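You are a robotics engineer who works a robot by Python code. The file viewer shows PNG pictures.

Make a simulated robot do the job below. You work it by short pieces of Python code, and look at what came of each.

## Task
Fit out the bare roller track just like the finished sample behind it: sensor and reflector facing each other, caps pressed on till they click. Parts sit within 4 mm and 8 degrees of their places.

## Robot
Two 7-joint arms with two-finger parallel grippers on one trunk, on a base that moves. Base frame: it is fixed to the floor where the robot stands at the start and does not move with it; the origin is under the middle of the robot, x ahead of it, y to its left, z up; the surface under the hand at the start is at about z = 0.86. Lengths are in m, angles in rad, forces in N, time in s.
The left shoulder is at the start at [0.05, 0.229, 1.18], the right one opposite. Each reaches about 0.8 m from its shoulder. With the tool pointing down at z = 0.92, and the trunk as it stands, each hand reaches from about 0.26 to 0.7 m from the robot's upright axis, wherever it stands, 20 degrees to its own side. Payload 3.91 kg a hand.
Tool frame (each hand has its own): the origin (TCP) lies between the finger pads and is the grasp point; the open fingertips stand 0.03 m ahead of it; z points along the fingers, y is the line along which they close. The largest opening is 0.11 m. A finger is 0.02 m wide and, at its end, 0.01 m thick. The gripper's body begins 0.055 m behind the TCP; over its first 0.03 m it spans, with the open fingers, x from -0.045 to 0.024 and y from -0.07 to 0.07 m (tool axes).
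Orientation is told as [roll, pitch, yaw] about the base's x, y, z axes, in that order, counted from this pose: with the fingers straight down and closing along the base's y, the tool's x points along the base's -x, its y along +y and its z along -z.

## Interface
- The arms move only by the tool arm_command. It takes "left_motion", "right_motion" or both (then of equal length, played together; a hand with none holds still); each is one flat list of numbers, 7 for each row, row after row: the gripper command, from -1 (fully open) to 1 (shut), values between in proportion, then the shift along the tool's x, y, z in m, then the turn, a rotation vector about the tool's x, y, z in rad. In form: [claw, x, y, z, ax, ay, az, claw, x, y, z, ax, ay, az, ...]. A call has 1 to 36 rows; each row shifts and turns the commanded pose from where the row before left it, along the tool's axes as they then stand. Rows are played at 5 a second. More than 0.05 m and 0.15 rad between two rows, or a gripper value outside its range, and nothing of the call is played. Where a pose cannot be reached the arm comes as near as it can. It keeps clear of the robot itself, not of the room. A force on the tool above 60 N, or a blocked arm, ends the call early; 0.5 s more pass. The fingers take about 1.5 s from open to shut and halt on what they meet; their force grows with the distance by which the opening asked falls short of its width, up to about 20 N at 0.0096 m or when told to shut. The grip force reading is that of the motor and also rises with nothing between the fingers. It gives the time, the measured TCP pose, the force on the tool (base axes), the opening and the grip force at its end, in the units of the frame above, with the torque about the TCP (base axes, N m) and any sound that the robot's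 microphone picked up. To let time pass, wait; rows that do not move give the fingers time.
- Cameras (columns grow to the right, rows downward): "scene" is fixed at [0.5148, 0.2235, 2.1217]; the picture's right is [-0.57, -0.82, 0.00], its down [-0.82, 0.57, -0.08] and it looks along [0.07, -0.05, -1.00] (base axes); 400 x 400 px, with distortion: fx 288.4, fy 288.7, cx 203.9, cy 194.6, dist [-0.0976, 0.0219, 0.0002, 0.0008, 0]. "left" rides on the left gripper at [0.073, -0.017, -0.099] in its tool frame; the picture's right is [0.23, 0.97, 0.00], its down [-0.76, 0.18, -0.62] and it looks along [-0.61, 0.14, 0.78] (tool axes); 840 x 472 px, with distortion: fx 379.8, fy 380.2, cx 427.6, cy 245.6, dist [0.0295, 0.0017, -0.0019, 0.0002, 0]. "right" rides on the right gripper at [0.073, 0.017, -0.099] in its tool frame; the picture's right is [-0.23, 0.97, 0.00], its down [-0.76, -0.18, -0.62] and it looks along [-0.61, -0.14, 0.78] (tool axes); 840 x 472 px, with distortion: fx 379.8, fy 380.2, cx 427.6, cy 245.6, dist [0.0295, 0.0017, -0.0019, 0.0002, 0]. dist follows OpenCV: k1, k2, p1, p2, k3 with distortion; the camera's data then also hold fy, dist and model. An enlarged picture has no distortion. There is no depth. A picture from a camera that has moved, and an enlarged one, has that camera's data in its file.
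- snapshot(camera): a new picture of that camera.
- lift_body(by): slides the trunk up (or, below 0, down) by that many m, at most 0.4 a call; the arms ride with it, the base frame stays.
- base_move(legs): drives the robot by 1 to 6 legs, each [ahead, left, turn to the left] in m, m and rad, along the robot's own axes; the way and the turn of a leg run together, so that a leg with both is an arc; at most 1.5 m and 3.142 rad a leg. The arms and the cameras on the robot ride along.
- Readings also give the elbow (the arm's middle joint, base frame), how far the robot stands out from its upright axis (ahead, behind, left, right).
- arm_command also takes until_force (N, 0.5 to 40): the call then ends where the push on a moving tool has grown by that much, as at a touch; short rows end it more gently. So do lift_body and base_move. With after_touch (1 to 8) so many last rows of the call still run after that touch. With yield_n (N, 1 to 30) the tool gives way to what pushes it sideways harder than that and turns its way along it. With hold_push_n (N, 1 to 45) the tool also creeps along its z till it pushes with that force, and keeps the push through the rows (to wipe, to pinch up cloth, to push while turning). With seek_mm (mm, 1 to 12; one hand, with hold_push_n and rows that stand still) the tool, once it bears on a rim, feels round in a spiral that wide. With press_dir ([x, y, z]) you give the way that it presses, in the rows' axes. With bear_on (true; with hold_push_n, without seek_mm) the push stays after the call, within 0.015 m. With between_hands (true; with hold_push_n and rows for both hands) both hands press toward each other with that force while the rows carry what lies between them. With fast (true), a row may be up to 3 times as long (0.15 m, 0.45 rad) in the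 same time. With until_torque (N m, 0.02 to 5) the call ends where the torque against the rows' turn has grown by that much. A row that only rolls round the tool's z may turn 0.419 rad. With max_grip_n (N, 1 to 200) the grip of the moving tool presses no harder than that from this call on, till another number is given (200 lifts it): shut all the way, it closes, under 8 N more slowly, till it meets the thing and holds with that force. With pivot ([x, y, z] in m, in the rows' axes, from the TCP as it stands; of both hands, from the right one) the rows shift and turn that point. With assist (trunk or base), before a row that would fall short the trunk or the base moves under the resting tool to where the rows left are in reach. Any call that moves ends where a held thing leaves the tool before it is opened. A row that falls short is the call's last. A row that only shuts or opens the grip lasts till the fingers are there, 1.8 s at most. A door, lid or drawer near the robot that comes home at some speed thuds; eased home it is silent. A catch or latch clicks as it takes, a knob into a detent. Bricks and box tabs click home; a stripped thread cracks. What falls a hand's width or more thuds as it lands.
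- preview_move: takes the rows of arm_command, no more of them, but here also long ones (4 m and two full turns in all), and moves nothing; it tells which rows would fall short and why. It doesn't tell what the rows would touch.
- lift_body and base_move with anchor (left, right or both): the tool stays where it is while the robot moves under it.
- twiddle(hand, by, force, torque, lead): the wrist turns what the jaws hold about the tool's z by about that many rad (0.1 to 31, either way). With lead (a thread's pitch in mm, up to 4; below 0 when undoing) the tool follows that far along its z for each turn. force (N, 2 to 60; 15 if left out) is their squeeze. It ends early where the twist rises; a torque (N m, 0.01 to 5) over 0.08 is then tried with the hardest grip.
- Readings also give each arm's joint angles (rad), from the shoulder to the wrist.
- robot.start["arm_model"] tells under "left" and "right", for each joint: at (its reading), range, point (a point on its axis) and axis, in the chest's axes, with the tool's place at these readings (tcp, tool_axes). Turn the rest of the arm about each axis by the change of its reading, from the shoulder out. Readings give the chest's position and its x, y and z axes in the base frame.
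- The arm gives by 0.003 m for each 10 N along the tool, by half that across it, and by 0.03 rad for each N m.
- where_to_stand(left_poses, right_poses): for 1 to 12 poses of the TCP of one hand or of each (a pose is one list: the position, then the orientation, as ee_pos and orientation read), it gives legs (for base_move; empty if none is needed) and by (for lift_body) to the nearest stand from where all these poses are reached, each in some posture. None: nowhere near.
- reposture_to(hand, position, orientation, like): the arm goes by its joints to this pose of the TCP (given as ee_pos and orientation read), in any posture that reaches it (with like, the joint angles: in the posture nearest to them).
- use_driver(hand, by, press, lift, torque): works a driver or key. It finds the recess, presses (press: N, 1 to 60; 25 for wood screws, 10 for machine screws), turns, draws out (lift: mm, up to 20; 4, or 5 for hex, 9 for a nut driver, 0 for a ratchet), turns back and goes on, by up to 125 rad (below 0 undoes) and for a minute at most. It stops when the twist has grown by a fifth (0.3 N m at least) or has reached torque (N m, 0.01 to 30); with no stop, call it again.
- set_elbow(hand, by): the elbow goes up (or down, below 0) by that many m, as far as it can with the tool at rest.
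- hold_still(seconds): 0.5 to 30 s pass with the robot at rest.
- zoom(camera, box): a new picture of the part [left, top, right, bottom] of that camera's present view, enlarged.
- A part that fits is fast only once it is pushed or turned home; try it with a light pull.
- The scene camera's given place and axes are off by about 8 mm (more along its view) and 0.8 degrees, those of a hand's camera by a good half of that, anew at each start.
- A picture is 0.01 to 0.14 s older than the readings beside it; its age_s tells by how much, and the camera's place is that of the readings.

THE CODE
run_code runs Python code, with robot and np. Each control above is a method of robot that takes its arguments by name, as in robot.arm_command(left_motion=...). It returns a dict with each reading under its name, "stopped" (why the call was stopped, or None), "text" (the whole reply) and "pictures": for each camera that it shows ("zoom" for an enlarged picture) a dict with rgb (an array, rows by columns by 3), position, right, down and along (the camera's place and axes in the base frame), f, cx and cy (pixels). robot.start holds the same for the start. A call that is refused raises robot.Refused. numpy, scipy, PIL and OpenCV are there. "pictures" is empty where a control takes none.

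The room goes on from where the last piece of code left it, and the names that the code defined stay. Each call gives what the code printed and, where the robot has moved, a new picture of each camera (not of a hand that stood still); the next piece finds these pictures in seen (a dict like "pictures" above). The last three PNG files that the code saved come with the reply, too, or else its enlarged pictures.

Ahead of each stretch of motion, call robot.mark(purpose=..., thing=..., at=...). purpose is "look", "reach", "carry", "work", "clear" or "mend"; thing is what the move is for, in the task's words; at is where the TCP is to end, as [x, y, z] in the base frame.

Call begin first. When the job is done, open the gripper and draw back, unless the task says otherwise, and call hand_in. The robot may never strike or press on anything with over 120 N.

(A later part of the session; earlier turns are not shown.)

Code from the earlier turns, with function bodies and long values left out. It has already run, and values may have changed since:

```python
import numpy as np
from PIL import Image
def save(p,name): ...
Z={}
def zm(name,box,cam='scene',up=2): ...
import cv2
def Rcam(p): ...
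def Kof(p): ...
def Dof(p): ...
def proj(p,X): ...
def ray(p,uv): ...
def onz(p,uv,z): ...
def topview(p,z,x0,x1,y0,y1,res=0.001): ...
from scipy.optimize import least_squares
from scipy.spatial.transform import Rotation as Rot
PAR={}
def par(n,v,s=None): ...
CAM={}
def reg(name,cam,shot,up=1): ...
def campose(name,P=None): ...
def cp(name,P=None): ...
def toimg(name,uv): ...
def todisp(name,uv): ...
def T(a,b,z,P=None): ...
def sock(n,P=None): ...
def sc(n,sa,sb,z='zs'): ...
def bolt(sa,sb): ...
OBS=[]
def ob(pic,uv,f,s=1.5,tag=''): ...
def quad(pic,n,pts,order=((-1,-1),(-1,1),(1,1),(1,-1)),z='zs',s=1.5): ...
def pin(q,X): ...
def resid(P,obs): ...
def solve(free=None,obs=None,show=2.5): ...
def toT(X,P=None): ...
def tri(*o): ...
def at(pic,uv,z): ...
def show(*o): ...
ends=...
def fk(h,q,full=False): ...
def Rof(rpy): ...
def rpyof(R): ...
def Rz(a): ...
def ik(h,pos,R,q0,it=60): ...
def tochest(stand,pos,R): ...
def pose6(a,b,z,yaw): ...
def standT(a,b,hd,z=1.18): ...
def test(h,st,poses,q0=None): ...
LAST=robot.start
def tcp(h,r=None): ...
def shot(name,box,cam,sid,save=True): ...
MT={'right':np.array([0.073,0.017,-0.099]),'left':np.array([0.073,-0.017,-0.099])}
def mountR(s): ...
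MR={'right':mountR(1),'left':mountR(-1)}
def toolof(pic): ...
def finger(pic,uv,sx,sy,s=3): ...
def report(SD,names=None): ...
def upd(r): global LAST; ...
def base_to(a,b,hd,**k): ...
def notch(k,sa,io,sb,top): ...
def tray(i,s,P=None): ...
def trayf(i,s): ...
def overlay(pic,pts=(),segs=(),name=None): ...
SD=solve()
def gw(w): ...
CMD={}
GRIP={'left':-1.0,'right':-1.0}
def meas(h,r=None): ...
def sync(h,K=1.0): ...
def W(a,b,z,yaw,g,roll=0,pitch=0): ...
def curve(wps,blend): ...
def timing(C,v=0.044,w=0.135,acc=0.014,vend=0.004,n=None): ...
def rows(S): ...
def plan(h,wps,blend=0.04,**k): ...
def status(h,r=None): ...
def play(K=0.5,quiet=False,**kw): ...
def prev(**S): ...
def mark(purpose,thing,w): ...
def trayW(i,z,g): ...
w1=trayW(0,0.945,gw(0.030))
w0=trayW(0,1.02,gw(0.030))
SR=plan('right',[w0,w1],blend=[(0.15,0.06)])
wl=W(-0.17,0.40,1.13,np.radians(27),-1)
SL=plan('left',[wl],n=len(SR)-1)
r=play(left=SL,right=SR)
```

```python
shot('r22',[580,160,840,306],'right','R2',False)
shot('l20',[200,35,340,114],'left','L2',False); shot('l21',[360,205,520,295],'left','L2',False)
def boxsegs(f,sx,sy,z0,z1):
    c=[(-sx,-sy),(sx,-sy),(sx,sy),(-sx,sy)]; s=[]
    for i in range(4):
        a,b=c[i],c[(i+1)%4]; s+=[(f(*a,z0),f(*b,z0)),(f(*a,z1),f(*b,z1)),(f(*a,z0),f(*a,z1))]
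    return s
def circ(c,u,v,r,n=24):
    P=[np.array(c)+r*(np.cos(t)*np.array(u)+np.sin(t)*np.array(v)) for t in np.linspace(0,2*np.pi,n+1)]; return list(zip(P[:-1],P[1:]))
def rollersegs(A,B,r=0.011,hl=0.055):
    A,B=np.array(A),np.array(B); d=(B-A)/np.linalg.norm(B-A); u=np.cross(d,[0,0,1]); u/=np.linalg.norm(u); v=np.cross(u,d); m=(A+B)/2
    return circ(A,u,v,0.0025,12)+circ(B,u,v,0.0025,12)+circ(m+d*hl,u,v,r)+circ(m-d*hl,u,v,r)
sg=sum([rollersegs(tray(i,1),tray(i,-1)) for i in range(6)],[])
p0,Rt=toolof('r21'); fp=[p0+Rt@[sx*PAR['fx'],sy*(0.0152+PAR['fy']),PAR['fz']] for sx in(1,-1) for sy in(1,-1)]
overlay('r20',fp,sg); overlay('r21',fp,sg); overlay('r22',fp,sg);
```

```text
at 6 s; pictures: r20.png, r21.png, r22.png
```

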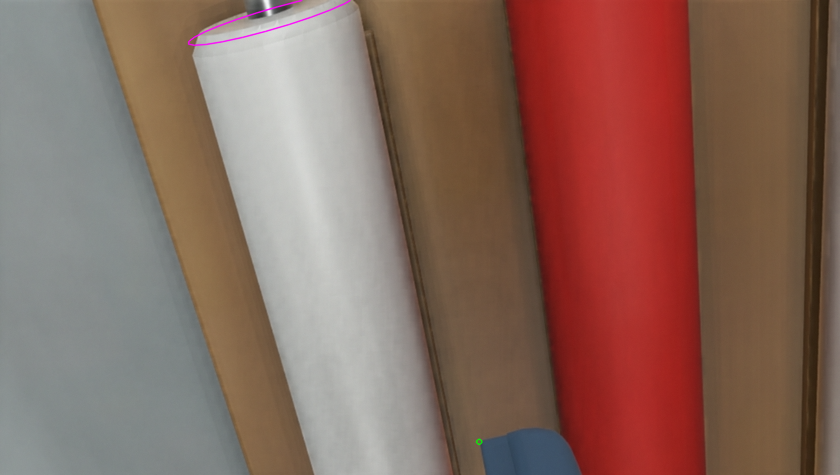

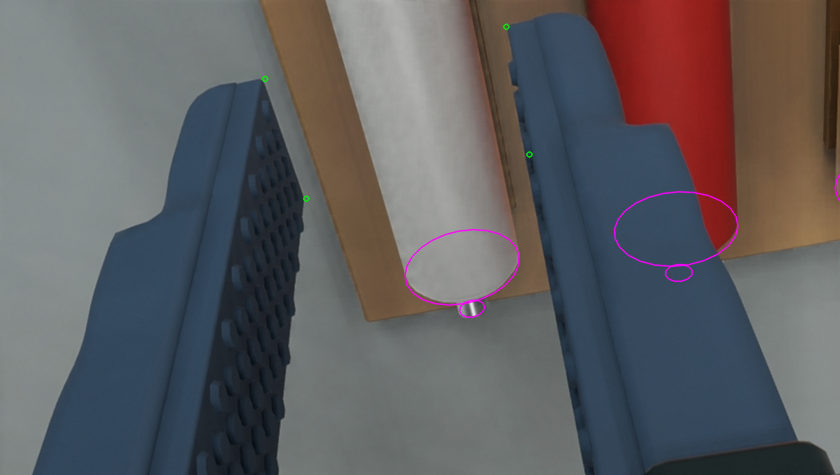

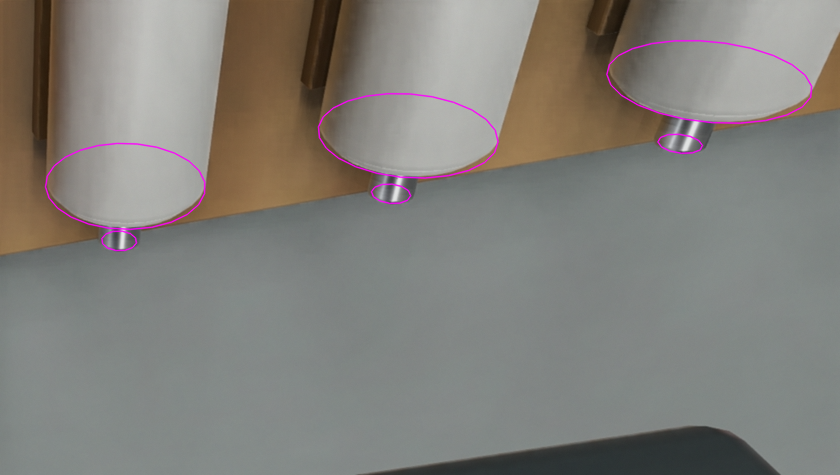

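```python
finger('r21',(261,80),1,-1); finger('r21',(303,196),-1,-1); finger('r21',(508,26),1,1)
ob('r21',(472,309),trayf(0,-1),2.5,'axle'); ob('r22',(120,240),trayf(2,-1),2.5,'axle'); ob('r22',(391,194),trayf(3,-1),2.5,'axle'); ob('r22',(681,143),trayf(4,-1),2.5,'axle')
SD=solve(); report(SD,['ox','oy','th','zn','zs','z0','ra','rb','rth','rz','right_t2'])
def grip(h,g,**k):
    r=upd(robot.arm_command(**{h+'_motion':[float(g),0,0,0,0,0,0]},**k)); GRIP[h]=float(g); status(h); return r
DZ=0.0240
wg=trayW(0,PAR['rz']+DZ,gw(0.030)); mark('reach','white roller',wg)
play(right=plan('right',[wg]))
r=grip('right',1)
```

```text
rms 0.475268415148174
ox 0.5477±0.0005 | oy 0.1734±0.0004 | th -0.1849±0.0014 | zn 0.9093±0.0011 | zs 0.9037±0.0010 | z0 0.8594±0.0011 | ra 0.0436±0.0004 | rb -0.3828±0.0004 | rth -0.0016±0.0019 | rz 0.8788±0.0012 | right_t2 0.0076±0.0008
right: T(0.0447,-0.3848,0.9046) rp(0.006,0.002) yawT -90.08 F[-0.3, 0.9, -0.5] M[-0.02, 0.0, 0.05] w 0.0304 gf 0.0 stop=None t=7.7 ["right joints allow a turn about the tool's z of: [3.316, -2.618]"]
   err mm [ 1.1 -2.   1.8] mrad [6.  2.  0.3] rows 4
right: T(0.0447,-0.3848,0.9044) rp(0.006,0.004) yawT -90.08 F[-0.2, 0.0, -0.2] M[-0.03, 0.02, 0.04] w 0.0209 gf 19.7 stop=None t=8.2 ["right joints allow a turn about the tool's z of: [3.316, -2.618]"]
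at 8 s; pictures: scene, right
```

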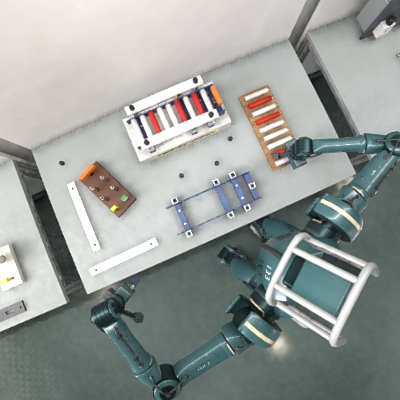

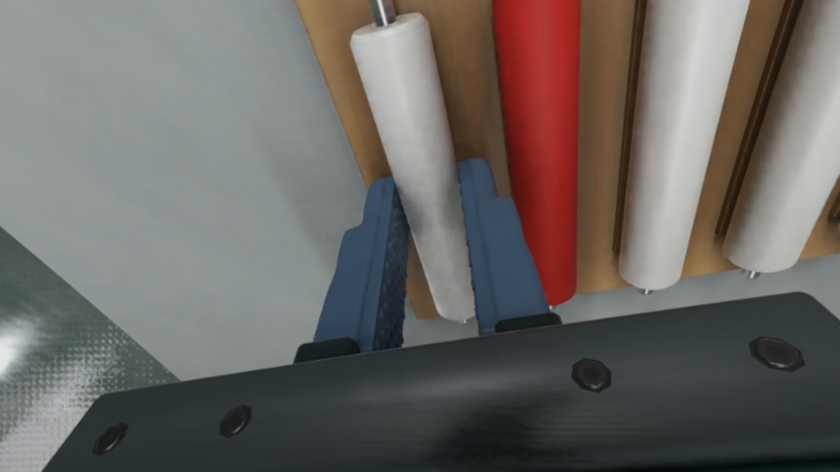

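```python
shot('r30',[270,0,570,170],'right','R3',False); shot('r31',[330,180,630,350],'right','R3',False)
sg=sum([rollersegs(tray(i,1),tray(i,-1),hl=0.0545) for i in range(4)],[])
overlay('r30',[],sg); overlay('r31',[],sg)
p,R=tcp('right'); p2,R2=toolof('r30'); print(R.T@(tray(0,0)-p),R2.T@(tray(0,0)-p2), Rot.from_matrix(R@R2.T).as_rotvec(), LAST['right_joint angles'],LAST['chest position'])
```

```text
[ 0.0019 -0.0013  0.0256] [ 0.0002 -0.0012  0.0261] [ 0.0013 -0.0002  0.0001] [1.464, 1.721, -1.831, 2.384, -1.836, 1.307, -0.403] [0.1699, 0.0693, 1.1785]
at 8 s; pictures: r30.png, r31.png
```

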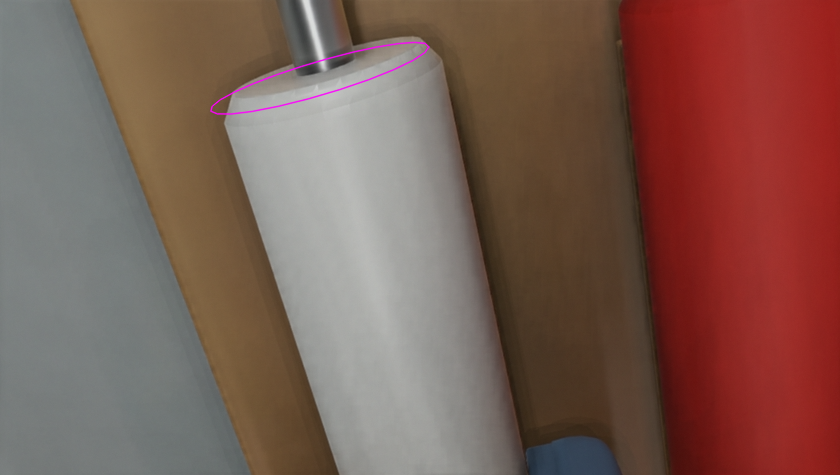

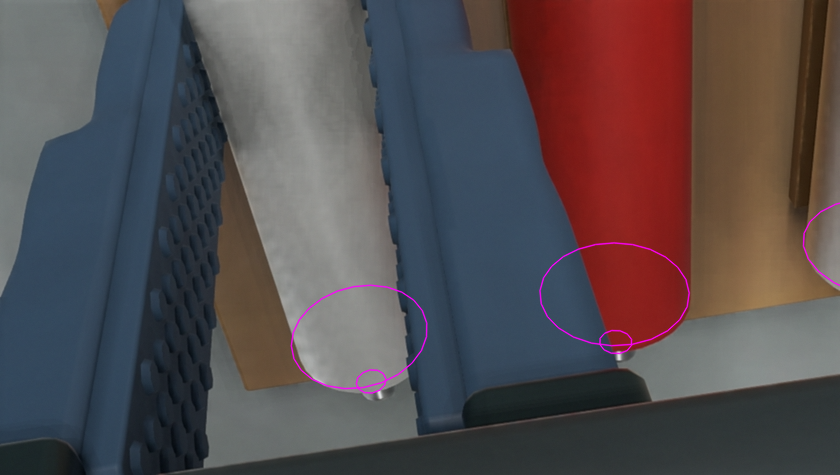

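```python
def toolcam(pic):
    h=CAM[pic][0]; t=np.array([PAR[f'{h}_t{i}'] for i in range(3)]); w=np.array([PAR[f'{h}_w{i}'] for i in range(3)])
    R=MR[h]@cv2.Rodrigues(w)[0]; q=dict(Z[pic]); q.update(position=MT[h]+MR[h]@t,right=R[:,0],down=R[:,1],along=R[:,2]); return q
def fit_inhand(obs,x0,pri=None):
    def F(x):
        r=np.concatenate([proj(toolcam(pic),f(x))[0]-uv for pic,uv,f in obs])/2
        return np.r_[r,pri(x)] if pri else r
    s=least_squares(F,x0,x_scale=1e-3); print('inhand',s.x,'res',s.fun.round(1)); return s.x
x=fit_inhand([('r30',(324,66),lambda x:x[:3]+[0.055,0,0]),('r31',(378,390),lambda x:x[:3]+[-0.0661,0,0])],[0,0,0.025])
ZS=PAR['zn']+0.0028
def carryW(k,z,g,xo=0.0): return W(xo,k*0.038,z,0,g)
a=np.r_[CMD['right'],1]; a[2]=0.99
wh=carryW(4,ZS+x[2]+0.016,1,x[0]); b=wh.copy(); b[2]=0.99
S=plan('right',[a,b,wh],blend=[(0.05,0.08),(0.08,0.03)]); print(len(S),prev(right=S))
```

```text
inhand [ 0.0008 -0.      0.0233] res [-0.1  0.   0.1 -0. ]
19 every row is in reach
at 8 s; pictures: scene
```

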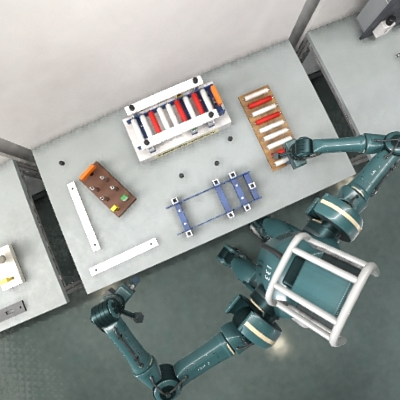

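```python
mark('carry','white roller',wh); r=play(right=S); print(r['right_joint angles'],r['chest position'])
shot('r40',[230,0,530,170],'right','R4'); shot('r41',[290,180,590,350],'right','R4')
```

```text
right: T(0.0006,0.1530,0.9514) rp(-0.003,-0.002) yawT -0.18 F[-0.2, -1.0, -0.6] M[-0.05, -0.02, -0.02] w 0.0208 gf 19.9 stop=None t=12.3 ["right joints allow a turn about the tool's z of: [4.363, -1.571]"]
   err mm [-0.2  1.  -0. ] mrad [-3.  -2.  -3.1] rows 18
[1.545, -0.201, -1.674, 1.056, -1.546, 1.475, -1.412] [0.171, 0.0687, 1.1781]
at 12 s; pictures: scene, right, r40.png, r41.png
```

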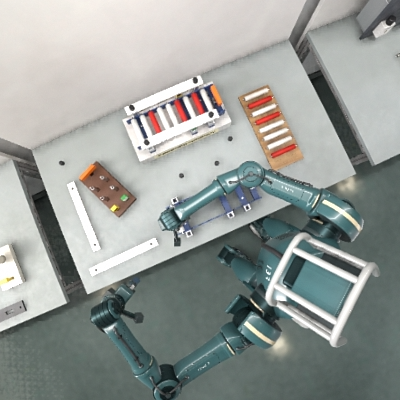

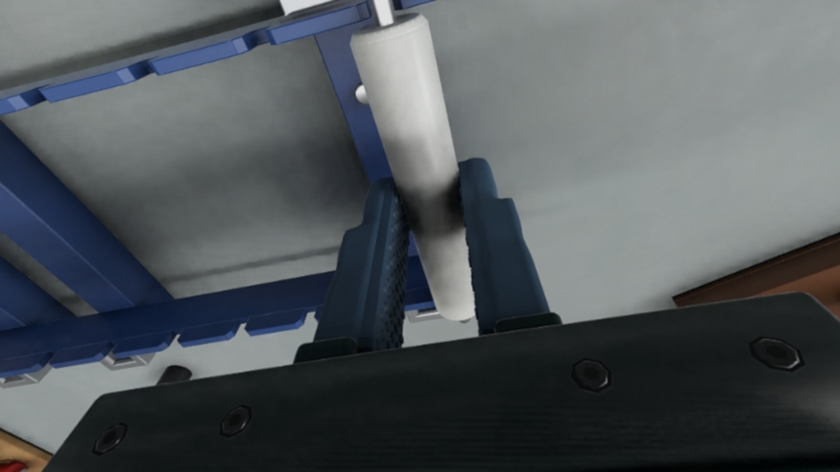

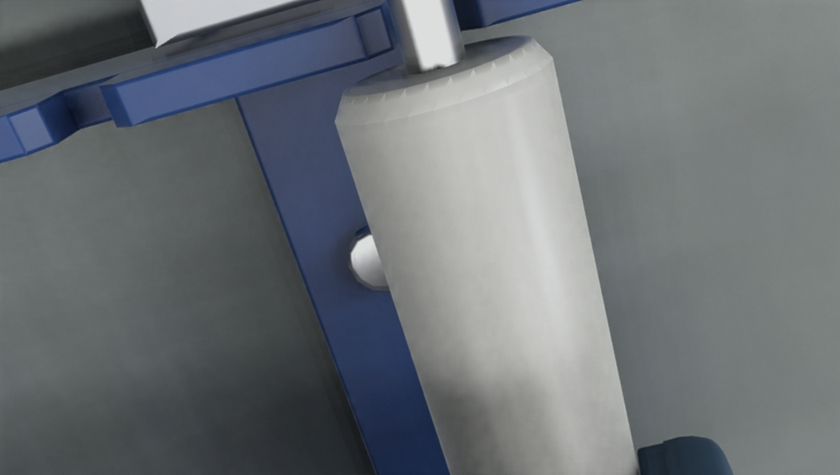

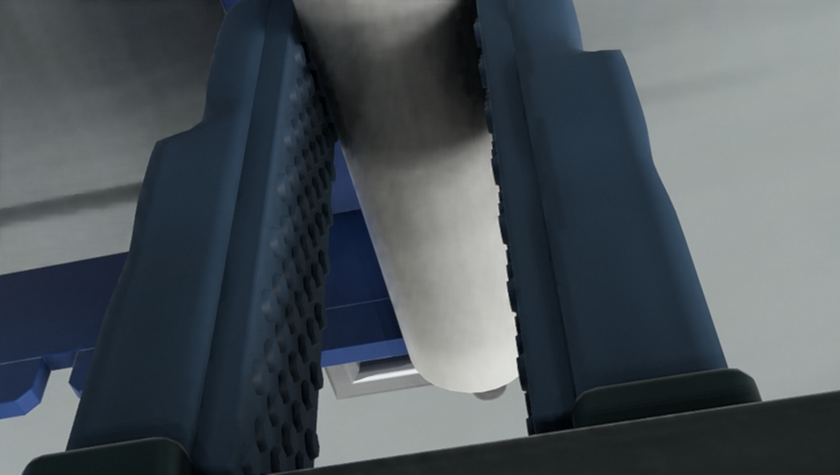

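```python
def tracksegs(P=None):
    P=P or PAR; s=[]
    for sa in(1,-1):
        for io in('Pi','Po'):
            pts=[]
            for k in range(-4,5):
                b=k*0.038; c=P['ntw']-P['nw']
                pts+=[(b-P['ntw'],P['zp']),(b-P['nw'],P['zp']-c),(b-P['nw'],P['zn']),(b+P['nw'],P['zn']),(b+P['nw'],P['zp']-c),(b+P['ntw'],P['zp'])]
            X=[T(sa*P[io],b,z,P) for b,z in pts]; s+=list(zip(X[:-1],X[1:]))
    for n in('PN1','PF1','PN2','PF2','SN','SF','ST'):
        c=[sc(n,*o)(P) for o in((-1,-1),(-1,1),(1,1),(1,-1))]; s+=[(c[i],c[(i+1)%4]) for i in range(4)]
    return s
shot('r42',[0,0,300,170],'right','R4',False); shot('r43',[90,280,330,415],'right','R4',False)
sg=tracksegs()
for n in('r40','r42','r43'): overlay(n,[],sg)
p,R=tcp('right'); p2,R2=toolof('r40'); print(toT(p),toT(p2))
```

```text
[[0.0006 0.153  0.9514]] [[-0.0011  0.153   0.9501]]
at 12 s; pictures: r40.png, r42.png, r43.png
```

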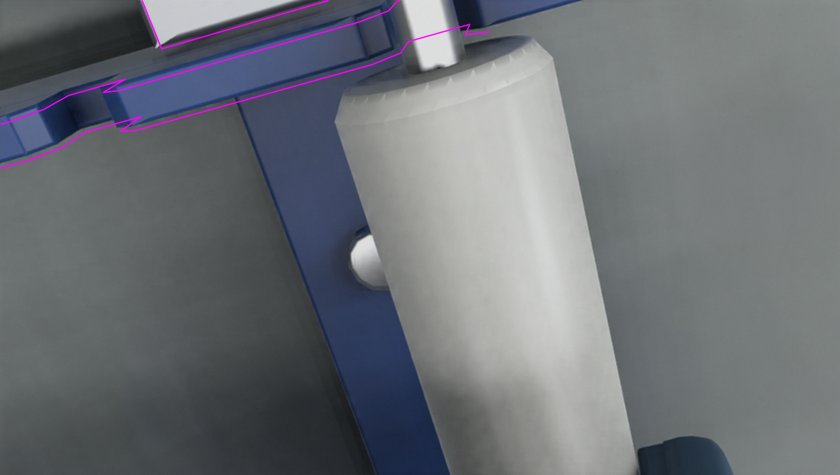

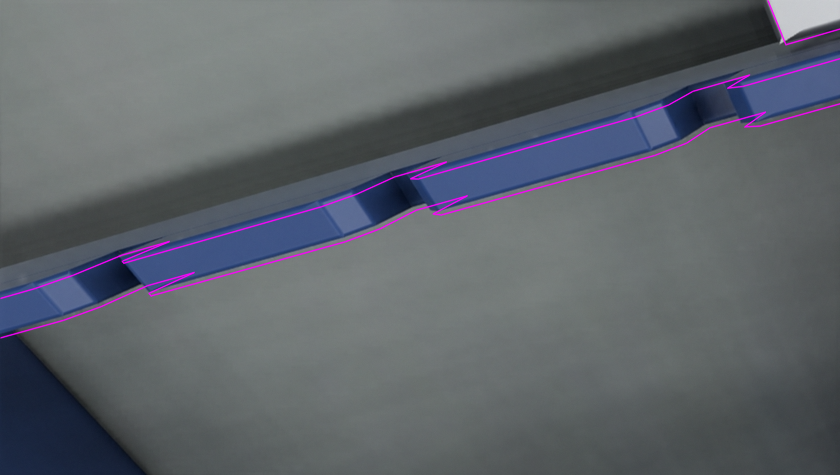

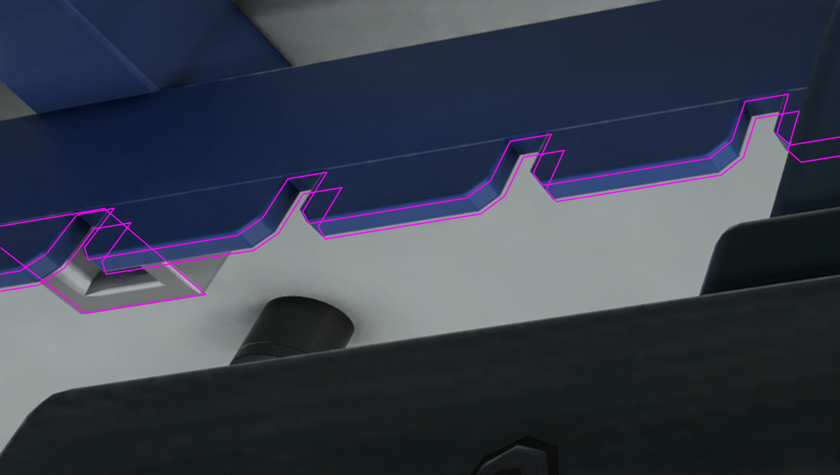

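```python
def meas(h,r=None):
    r=r or LAST; p=np.array(r[h+'_ee_pos']); e=np.array(r[h+'_orientation'],float)
    key='_cam_'+h
    if key not in r: r[key]=robot.snapshot(camera=h)['pictures'][h]
    pic=r[key]; U,_,Vt=np.linalg.svd(Rcam(pic)); R=U@Vt@MR[h].T; p2=pic['position']-R@MT[h]
    e2=rpyof(R); e2[2]+=2*np.pi*np.round((e[2]-e2[2])/(2*np.pi))
    if np.linalg.norm(p2-p)<0.005: p=(p+p2)/2; e=(e+e2)/2
    return np.r_[p,e]
sync('right',1.0)
wd=carryW(4,ZS+x[2]-0.001,1,x[0]); mark('carry','white roller',wd)
r=play(right=plan('right',[wd],v=0.005),until_force=4)
shot('r50',[230,0,530,170],'right','R5')
```

```text
right: T(0.0003,0.1523,0.9382) rp(-0.003,0.002) yawT -0.22 F[-1.4, -0.3, 0.6] M[0.03, 0.1, -0.01] w 0.0208 gf 20.0 stop=stopped in row 4 (right hand): the force on the tool changed by as much as was asked; the commanded pose now lies on the row's line, as far along as the tool got t=13.9 ["right joints allow a turn about the tool's z of: [4.363, -1.571]", "stopped in row 4 (right hand): the force on the tool changed by as much as was asked; the commanded pose now lies on the row's line, as far along as the tool got"]
   err mm [-0.6  0.3  3.8] mrad [-2.7  1.7 -3.9] rows 4
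at 14 s; pictures: scene, right, r50.png
```

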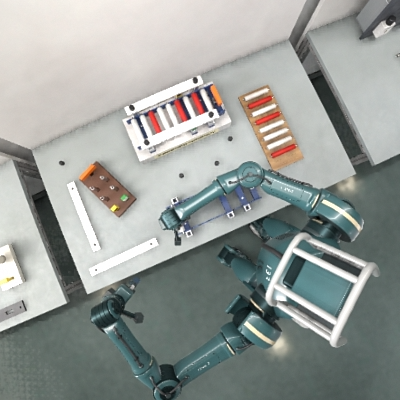

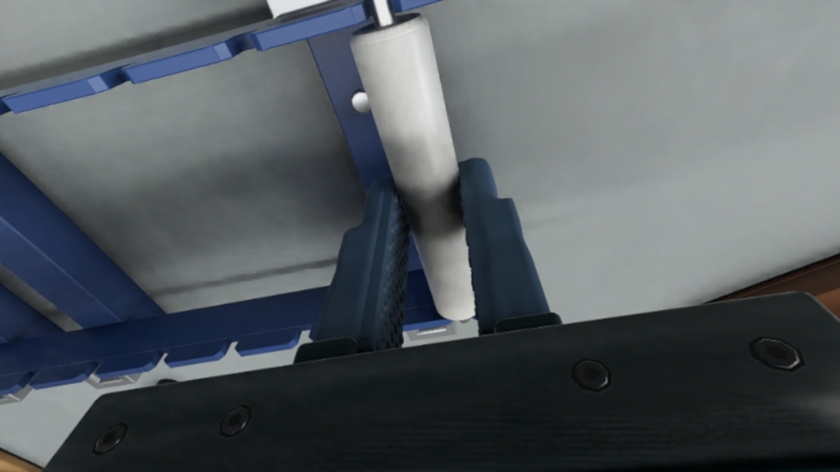

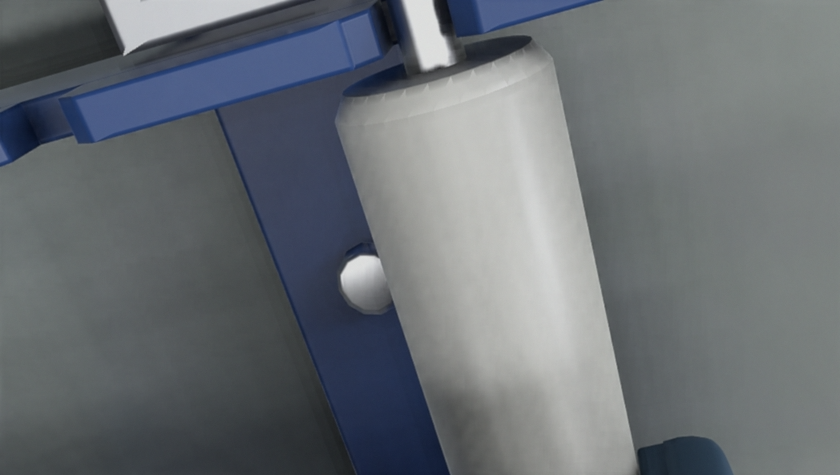

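```python
mark('clear','white roller',CMD['right'])
r=grip('right',gw(0.028))
shot('r60',[230,0,530,170],'right','R6',False); shot('r61',[290,200,590,370],'right','R6',False); shot('r62',[60,280,330,432],'right','R6',False)
def seated(k): return rollersegs(T(-0.066,k*0.038,ZS),T(0.066,k*0.038,ZS),hl=0.0545)
for n in('r60','r61','r62'): overlay(n,[],tracksegs()+seated(4))
```

```text
right: T(0.0009,0.1522,0.9383) rp(-0.002,0.001) yawT 0.42 F[-0.7, 0.3, -0.6] M[0.0, -0.01, 0.01] w 0.0279 gf 0.0 stop=None t=14.4 ["right joints allow a turn about the tool's z of: [4.363, -1.571]"]
at 14 s; pictures: scene, right, r60.png, r61.png, r62.png
```

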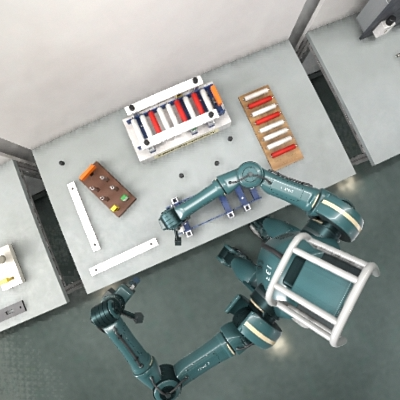

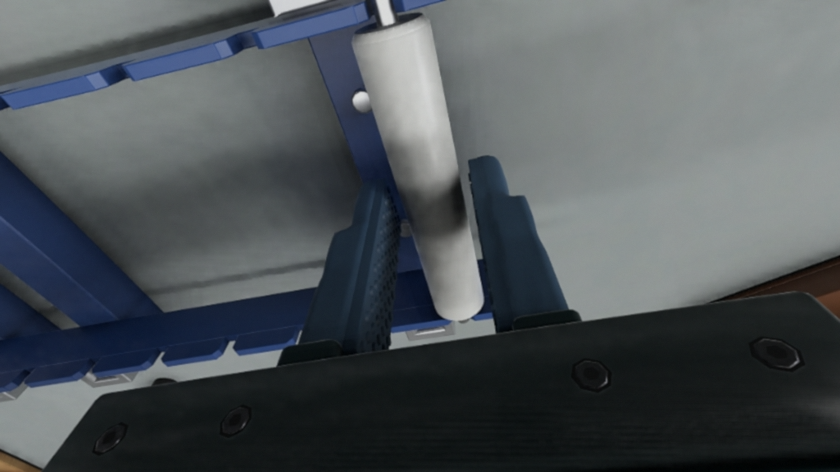

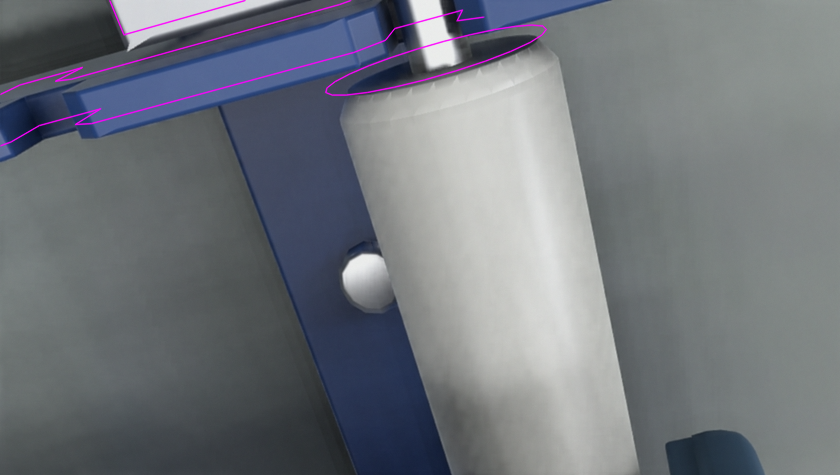

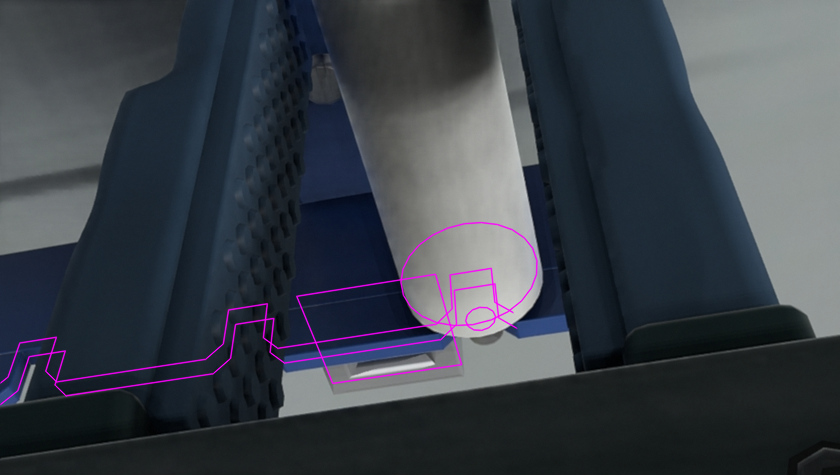

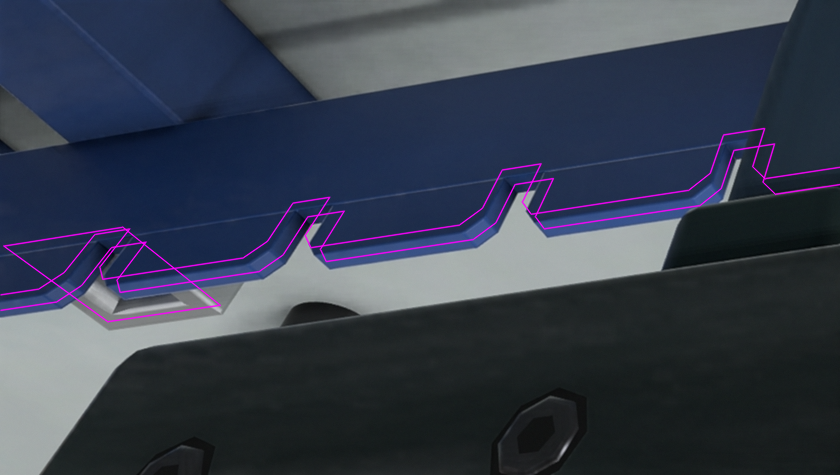

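```python
ZT=0.99
def here(h,z=None,g=None):
    a=np.r_[CMD[h],GRIP[h] if g is None else g]
    if z is not None: a[2]=z
    return a
def hold(S,n=1): return np.vstack([S]+[S[-1:]]*n)
def fetch(i,name):
    wg=trayW(i,PAR['rz']+0.0232,gw(0.030)); b=wg.copy(); b[2]=ZT
    S=plan('right',[here('right',ZT),b,wg],blend=[(0.03,0.08),(0.08,0.04)],vend=0.002)
    t=prev(right=S)
    if t!='every row is in reach': print(t); return False
    mark('reach',name,wg); r=play(right=S,K=0.3)
    e=Rz(-PAR['th'])@(meas('right')[:3]-wg[:3])
    if r['stopped'] or abs(e[0])>0.003 or abs(e[2])>0.003: print('CHECK',e); return False
    r=grip('right',1); return 0.019<r['right_grip_width']<0.023
def carry(i,k,name):
    m=meas('right'); off=Rof(m[3:]).T@(tray(i,0)-m[:3]); print('off',off)
    wh=carryW(k,ZS+off[2]+0.015,1,off[0]*0.7); b=wh.copy(); b[2]=ZT
    S=plan('right',[here('right',ZT),b,wh],blend=[(0.05,0.08),(0.08,0.03)])
    t=prev(right=S)
    if t!='every row is in reach': print(t); return None
    mark('carry',name,wh); r=play(right=S,K=0.3); return off
ok=fetch(2,'white roller'); print(ok)
```

```text
right: T(0.1272,-0.3818,0.8982) rp(-0.002,0.003) yawT -89.76 F[0.1, -0.3, 0.7] M[0.0, -0.01, -0.01] w 0.0298 gf 0.1 stop=None t=18.6 ["right joints allow a turn about the tool's z of: [3.491, -2.443]"]
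   err mm [ 3.6  1.1 -3.8] mrad [-1.7  2.8  5.7] rows 19
CHECK [ 0.0036  0.0011 -0.0038]
False
at 19 s; pictures: scene, right
```

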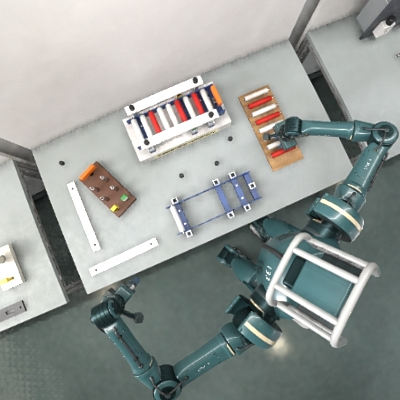

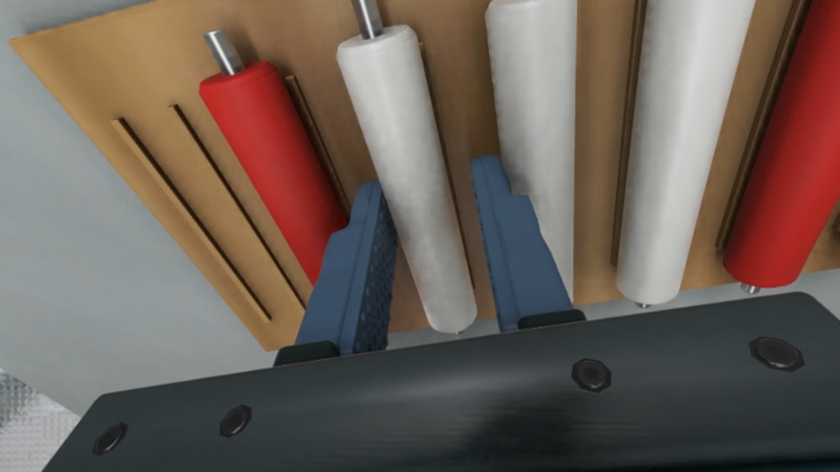

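```python
COV={}; LOG=[]
def skew(v): return np.array([[0,-v[2],v[1]],[v[2],0,-v[0]],[-v[1],v[0],0]])
RM=np.diag([0.001]*3+[0.0035,0.0035,0.004])**2
def kreset(h): sync(h,1.0); COV[h]=RM.copy()
def kupdate(h,Rm=None):
    m=meas(h); c=CMD[h]; Rc=Rof(c[3:])
    y=np.r_[m[:3]-c[:3],Rot.from_matrix(Rof(m[3:])@Rc.T).as_rotvec()]
    K=COV[h]@np.linalg.inv(COV[h]+(RM if Rm is None else Rm)); d=K@y; COV[h]=(np.eye(6)-K)@COV[h]
    e=rpyof(Rot.from_rotvec(d[3:]).as_matrix()@Rc); e[2]+=2*np.pi*np.round((c[5]-e[2])/(2*np.pi))
    CMD[h]=np.r_[c[:3]+d[:3],e]; return y
def play(quiet=False,contact=False,**kw):
    S={h:kw.pop(h) for h in('left','right') if h in kw}
    r=upd(robot.arm_command(**{h+'_motion':rows(s) for h,s in S.items()},**kw))
    for h,s in S.items():
        end=s[-1].copy(); extra=np.zeros((6,6))
        if r['stopped'] or kw.get('hold_push_n') or kw.get('yield_n'):
            m=meas(h); D=np.vstack([np.linspace(a,b,30) for a,b in zip(s[:-1],s[1:])])
            j=np.argmin(np.linalg.norm(D[:,:3]-m[:3],axis=1)+0.1*np.linalg.norm((D[:,3:6]-m[3:]+np.pi)%(2*np.pi)-np.pi,axis=1)); end=D[j]
            dv=s[-1,:3]-s[0,:3]; dv=dv/np.linalg.norm(dv) if np.linalg.norm(dv)>1e-5 else np.array([0,0,1.])
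            extra[:3,:3]=np.outer(dv,dv)*0.01**2+np.eye(3)*(0.0005 if not(kw.get('seek_mm') or kw.get('yield_n')) else 0.005)**2
        F=np.eye(6); F[:3,3:]=-skew(end[:3]-s[0,:3]); COV[h]=F@COV[h]@F.T+extra+np.diag([0.0002]*3+[0.0003]*3)**2
        CMD[h]=end[:6].copy(); GRIP[h]=float(end[6])
        y=kupdate(h,RM*(4 if contact else 1)); LOG.append((h,s,y))
        if not quiet: status(h); Rr=Rz(-PAR['th']); print('   innov mm',(Rr@y[:3]*1000).round(1),'mrad',(Rr@y[3:]*1000).round(1),'rows',len(s)-1)
    return r
def status(h,r=None):
    r=r or LAST; m=meas(h,r); t=toT(m[:3])[0]
    snd=[l[:230] for l in r['text'].split('\n') if not l.startswith(('left_','right_','time_s','trunk','robot x','stands out','chest','left joints','right joints'))]
    print(f"{h}: T({t[0]:.4f},{t[1]:.4f},{t[2]:.4f}) rp({m[3]:.3f},{m[4]:.3f}) yawT {np.degrees((m[5]-PAR['th']+np.pi)%(2*np.pi)-np.pi):.2f} F{r[h+'_contact_force']} M{r[h+'_wrist_torque']} w {r[h+'_grip_width']} gf {r[h+'_finger_force']} t={r['time_s']}",snd if snd else '')
kreset('right'); kreset('left')
wg=trayW(2,PAR['rz']+0.0232,gw(0.030)); mark('reach','white roller',wg)
S=np.array([here('right'),wg,np.r_[wg[:6],1]]); r=play(right=S)
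```

```text
right: T(0.1235,-0.3832,0.9017) rp(-0.002,0.000) yawT -90.24 F[0.6, 0.0, 0.6] M[-0.02, 0.0, -0.03] w 0.0207 gf 20.0 t=19.4 
   innov mm [-0.1 -0.3 -0.3] mrad [ 0.3  2.3 -2.5] rows 2
at 19 s; pictures: scene, right
```

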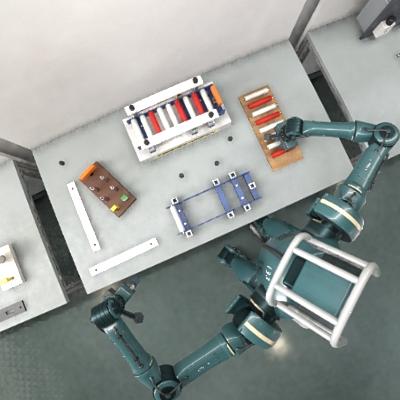

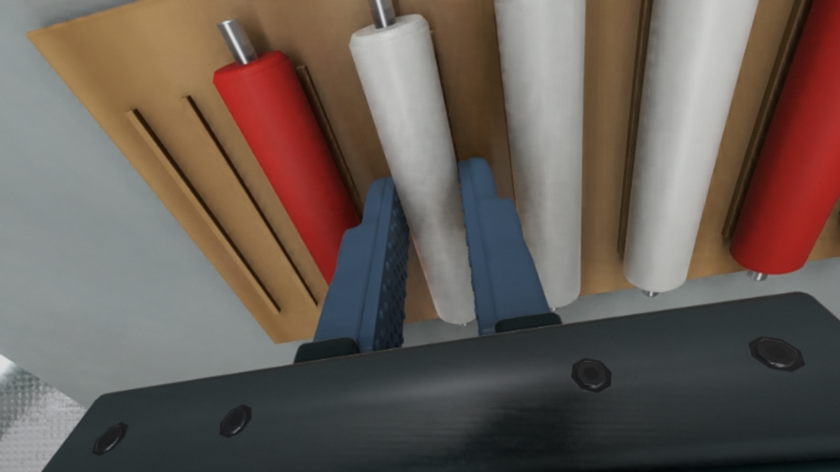

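```python
def fetch(i,name):
    wg=trayW(i,PAR['rz']+0.0232,gw(0.030)); b=wg.copy(); b[2]=ZT
    S=plan('right',[here('right',ZT),b,wg],blend=[(0.03,0.08),(0.08,0.04)],vend=0.002)
    t=prev(right=S)
    if t!='every row is in reach': print(t); return False
    mark('reach',name,wg); r=play(right=S)
    e=Rz(-PAR['th'])@(meas('right')[:3]-wg[:3])
    if r['stopped'] or abs(e[0])>0.003 or abs(e[2])>0.003: print('CHECK',e); return False
    r=grip('right',1); return 0.019<r['right_grip_width']<0.023
NS=[7]
def nshot(cam):
    NS[0]+=1; return cam[0]+str(NS[0]),cam[0].upper()+str(NS[0])
def carry(i,k,name):
    m=meas('right'); off=Rof(m[3:]).T@(tray(i,0)-m[:3]); print('off',off)
    wh=carryW(k,ZS+off[2]+0.015,1,off[0]*0.7); b=wh.copy(); b[2]=ZT
    S=plan('right',[here('right',ZT),b,wh],blend=[(0.05,0.08),(0.08,0.03)])
    t=prev(right=S)
    if t!='every row is in reach': print(t); return None
    mark('carry',name,wh); r=play(right=S)
    n,sid=nshot('right'); shot(n+'0',[230,0,530,170],'right',sid,False); overlay(n+'0',[],tracksegs()); print(n+'0')
    return off
off=carry(2,3,'white roller')
```

```text
off [0.0003 0.0001 0.0229]
right: T(-0.0003,0.1140,0.9514) rp(-0.002,0.002) yawT 0.04 F[1.3, 0.4, -1.5] M[0.0, -0.01, -0.01] w 0.0207 gf 20.1 t=23.4 
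   innov mm [-0.5  0.   1.4] mrad [-1.6  2.2  0.7] rows 18
r80
at 23 s; pictures: scene, right, r80.png
```

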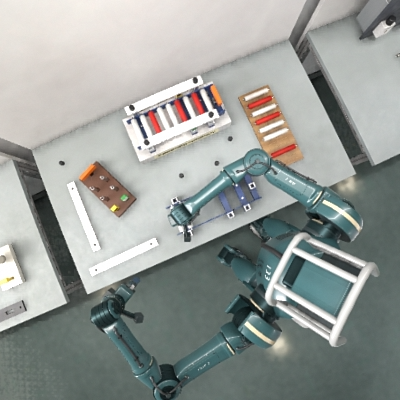

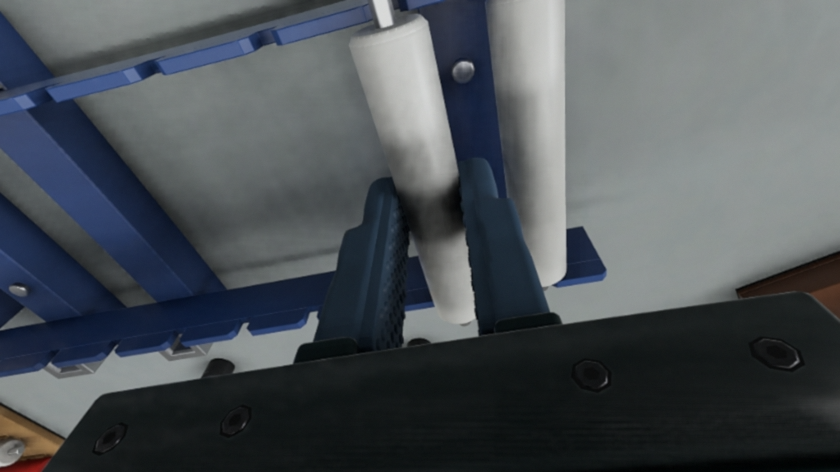

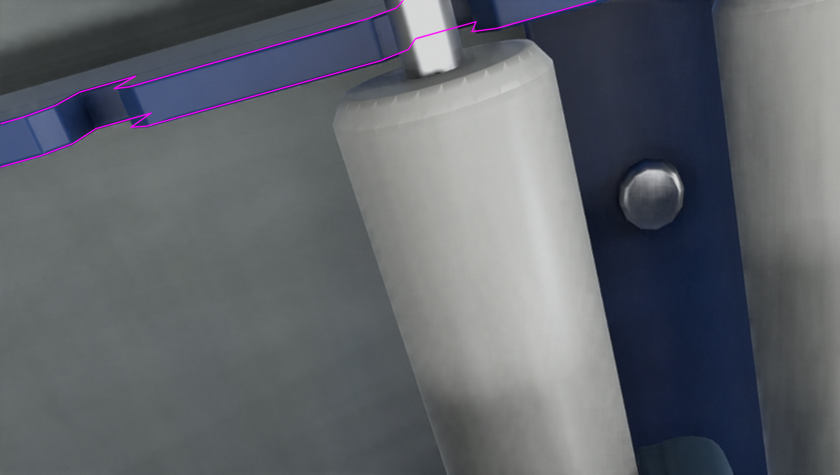

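```python
def seat(k,off,name):
    wd=carryW(k,ZS+off[2],1,off[0]*0.7); mark('carry',name,wd)
    r=play(right=plan('right',[wd],v=0.005),until_force=5,contact=True)
    z=meas('right')[2]
    if z>ZS+off[2]+0.0045: print('HIGH',z); return False
    mark('clear',name,CMD['right']); grip('right',gw(0.028)); return True
if seat(3,off,'white roller') and fetch(1,'red roller'): off=carry(1,2,'red roller')
```

```text
right: T(0.0004,0.1122,0.9360) rp(-0.001,0.002) yawT 0.07 F[-0.4, -1.1, 1.4] M[-0.01, 0.02, -0.02] w 0.0207 gf 20.4 t=24.6 
   innov mm [ 0.2 -1.8  0.9] mrad [-1.4  2.1  1.2] rows 4
right: T(0.0011,0.1141,0.9350) rp(-0.002,0.002) yawT 0.06 F[0.3, -0.2, 0.4] M[-0.03, 0.0, -0.01] w 0.0276 gf 0.1 t=25.4 
right: T(0.0837,-0.3841,0.9017) rp(-0.001,0.001) yawT -90.13 F[0.0, 0.1, -0.2] M[0.0, -0.01, 0.0] w 0.0295 gf 0.0 t=29.5 
   innov mm [ 0.1 -1.2 -0.3] mrad [ 1.   0.7 -0.7] rows 18
right: T(0.0836,-0.3838,0.9016) rp(-0.001,0.001) yawT -90.20 F[-0.2, -0.7, -0.2] M[0.01, 0.04, -0.01] w 0.0208 gf 20.2 t=30.0 
off [0.0009 0.     0.0228]
right: T(0.0014,0.0760,0.9504) rp(-0.001,-0.003) yawT -0.05 F[0.1, 0.3, -1.2] M[-0.05, -0.01, 0.04] w 0.0208 gf 20.0 t=33.8 
   innov mm [0.7 0.  0.5] mrad [-1.  -2.9 -1. ] rows 17
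r90
at 34 s; pictures: scene, right, r90.png
```

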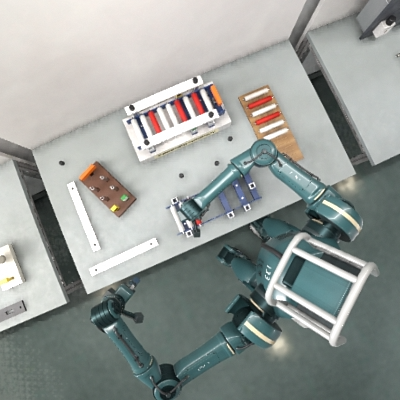

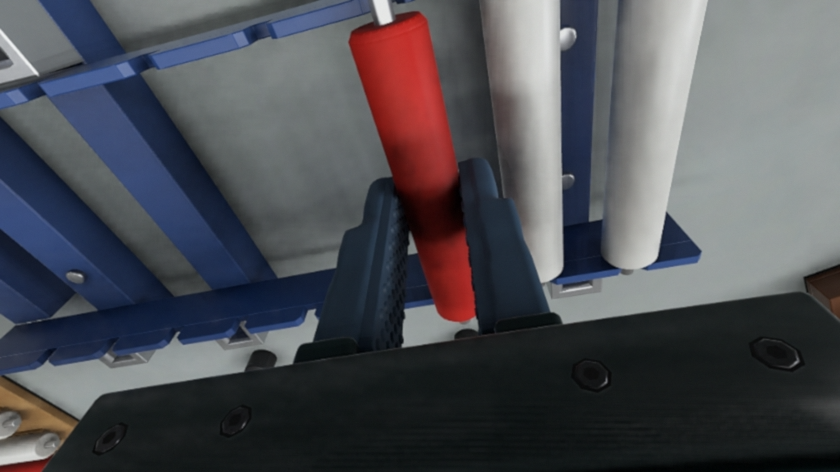

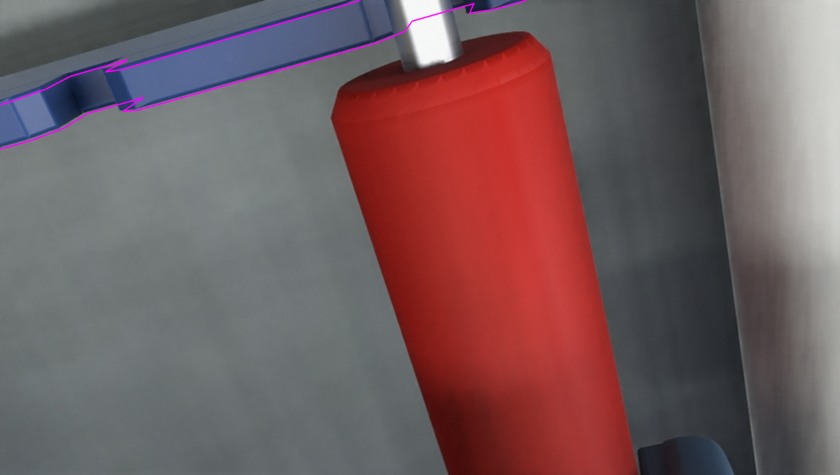

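```python
if seat(2,off,'red roller') and fetch(3,'white roller'): off=carry(3,1,'white roller')
```

```text
right: T(0.0009,0.0755,0.9372) rp(-0.003,-0.001) yawT -0.02 F[1.5, 0.2, 2.5] M[0.02, 0.19, 0.04] w 0.0208 gf 19.7 t=34.9 
   innov mm [ 0.3 -0.5  2.3] mrad [-3.1 -1.2 -0.4] rows 4
right: T(0.0013,0.0744,0.9348) rp(-0.003,0.002) yawT -0.01 F[0.0, 0.0, -0.2] M[0.02, 0.02, -0.04] w 0.0281 gf 0.0 t=35.5 
right: T(0.1638,-0.3836,0.9023) rp(0.004,0.001) yawT -90.26 F[-0.5, 0.2, -0.3] M[-0.02, 0.01, 0.0] w 0.029 gf 0.0 t=39.6 
   innov mm [ 0.2 -0.6  0.3] mrad [ 1.4 -4.2 -2.9] rows 18
right: T(0.1638,-0.3836,0.9023) rp(0.004,0.001) yawT -90.26 F[0.4, -0.3, 0.2] M[0.01, 0.0, 0.06] w 0.0211 gf 20.3 t=40.1 
off [ 0.0005 -0.0003  0.0235]
right: T(-0.0005,0.0385,0.9503) rp(0.000,-0.006) yawT -0.09 F[0.1, -0.3, -1.6] M[0.01, 0.01, -0.01] w 0.0211 gf 20.0 t=43.9 
   innov mm [-0.9  0.5 -0.2] mrad [ 0.  -5.7 -1.6] rows 17
r100
at 44 s; pictures: scene, right, r100.png
```

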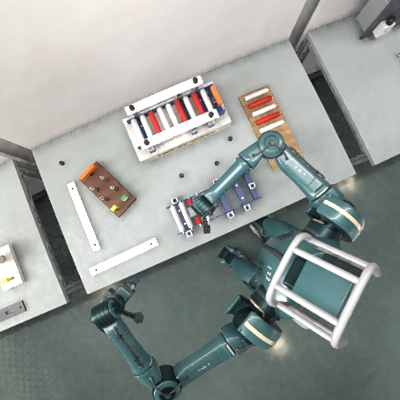

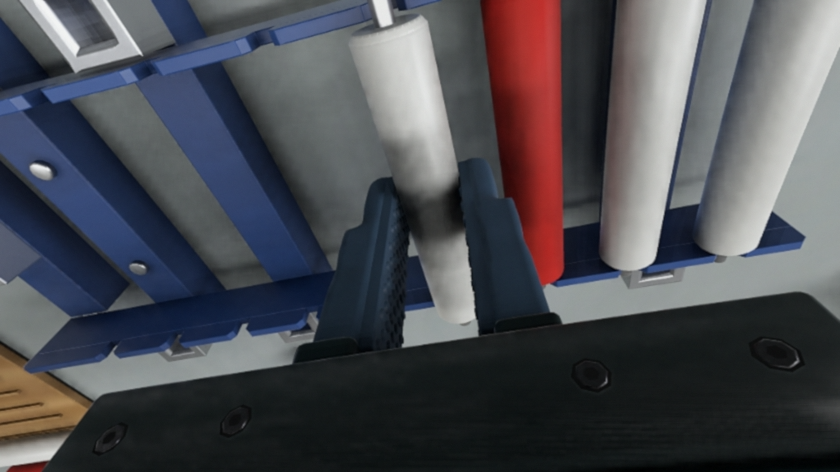

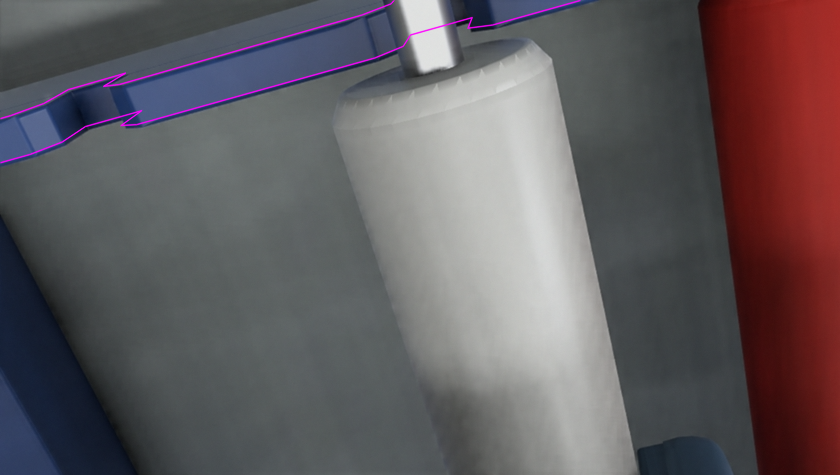

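```python
if seat(1,off,'white roller') and fetch(4,'white roller'): off=carry(4,0,'white roller')
```

```text
right: T(0.0006,0.0375,0.9361) rp(0.000,-0.002) yawT -0.11 F[0.4, 0.4, 0.1] M[0.01, 0.08, 0.0] w 0.0211 gf 20.0 t=45.0 
   innov mm [ 0.2 -0.5  0.6] mrad [ 0.3 -2.1 -1.8] rows 3
right: T(0.0006,0.0375,0.9361) rp(0.000,-0.002) yawT -0.12 F[-0.4, -0.3, -0.4] M[0.0, -0.01, -0.01] w 0.0279 gf 0.1 t=45.6 
right: T(0.2040,-0.3832,0.9015) rp(-0.000,-0.000) yawT -90.10 F[0.0, 0.9, -0.5] M[0.01, 0.07, 0.01] w 0.0297 gf 0.0 t=50.0 
   innov mm [ 0.4 -0.2 -0.5] mrad [-0.2  0.4 -0.1] rows 18
right: T(0.2036,-0.3828,0.9016) rp(-0.000,-0.000) yawT -90.10 F[-0.5, 0.3, 0.6] M[-0.04, 0.02, -0.05] w 0.0208 gf 20.1 t=50.8 
off [-0.0002  0.0001  0.0228]
right: T(0.0002,-0.0002,0.9500) rp(-0.004,-0.001) yawT 0.20 F[-0.3, -0.2, 0.0] M[-0.01, -0.02, 0.0] w 0.0208 gf 20.1 t=54.7 
   innov mm [ 0.4 -0.2  0.1] mrad [-4.  -0.5  3.5] rows 17
r110
at 55 s; pictures: scene, right, r110.png
```

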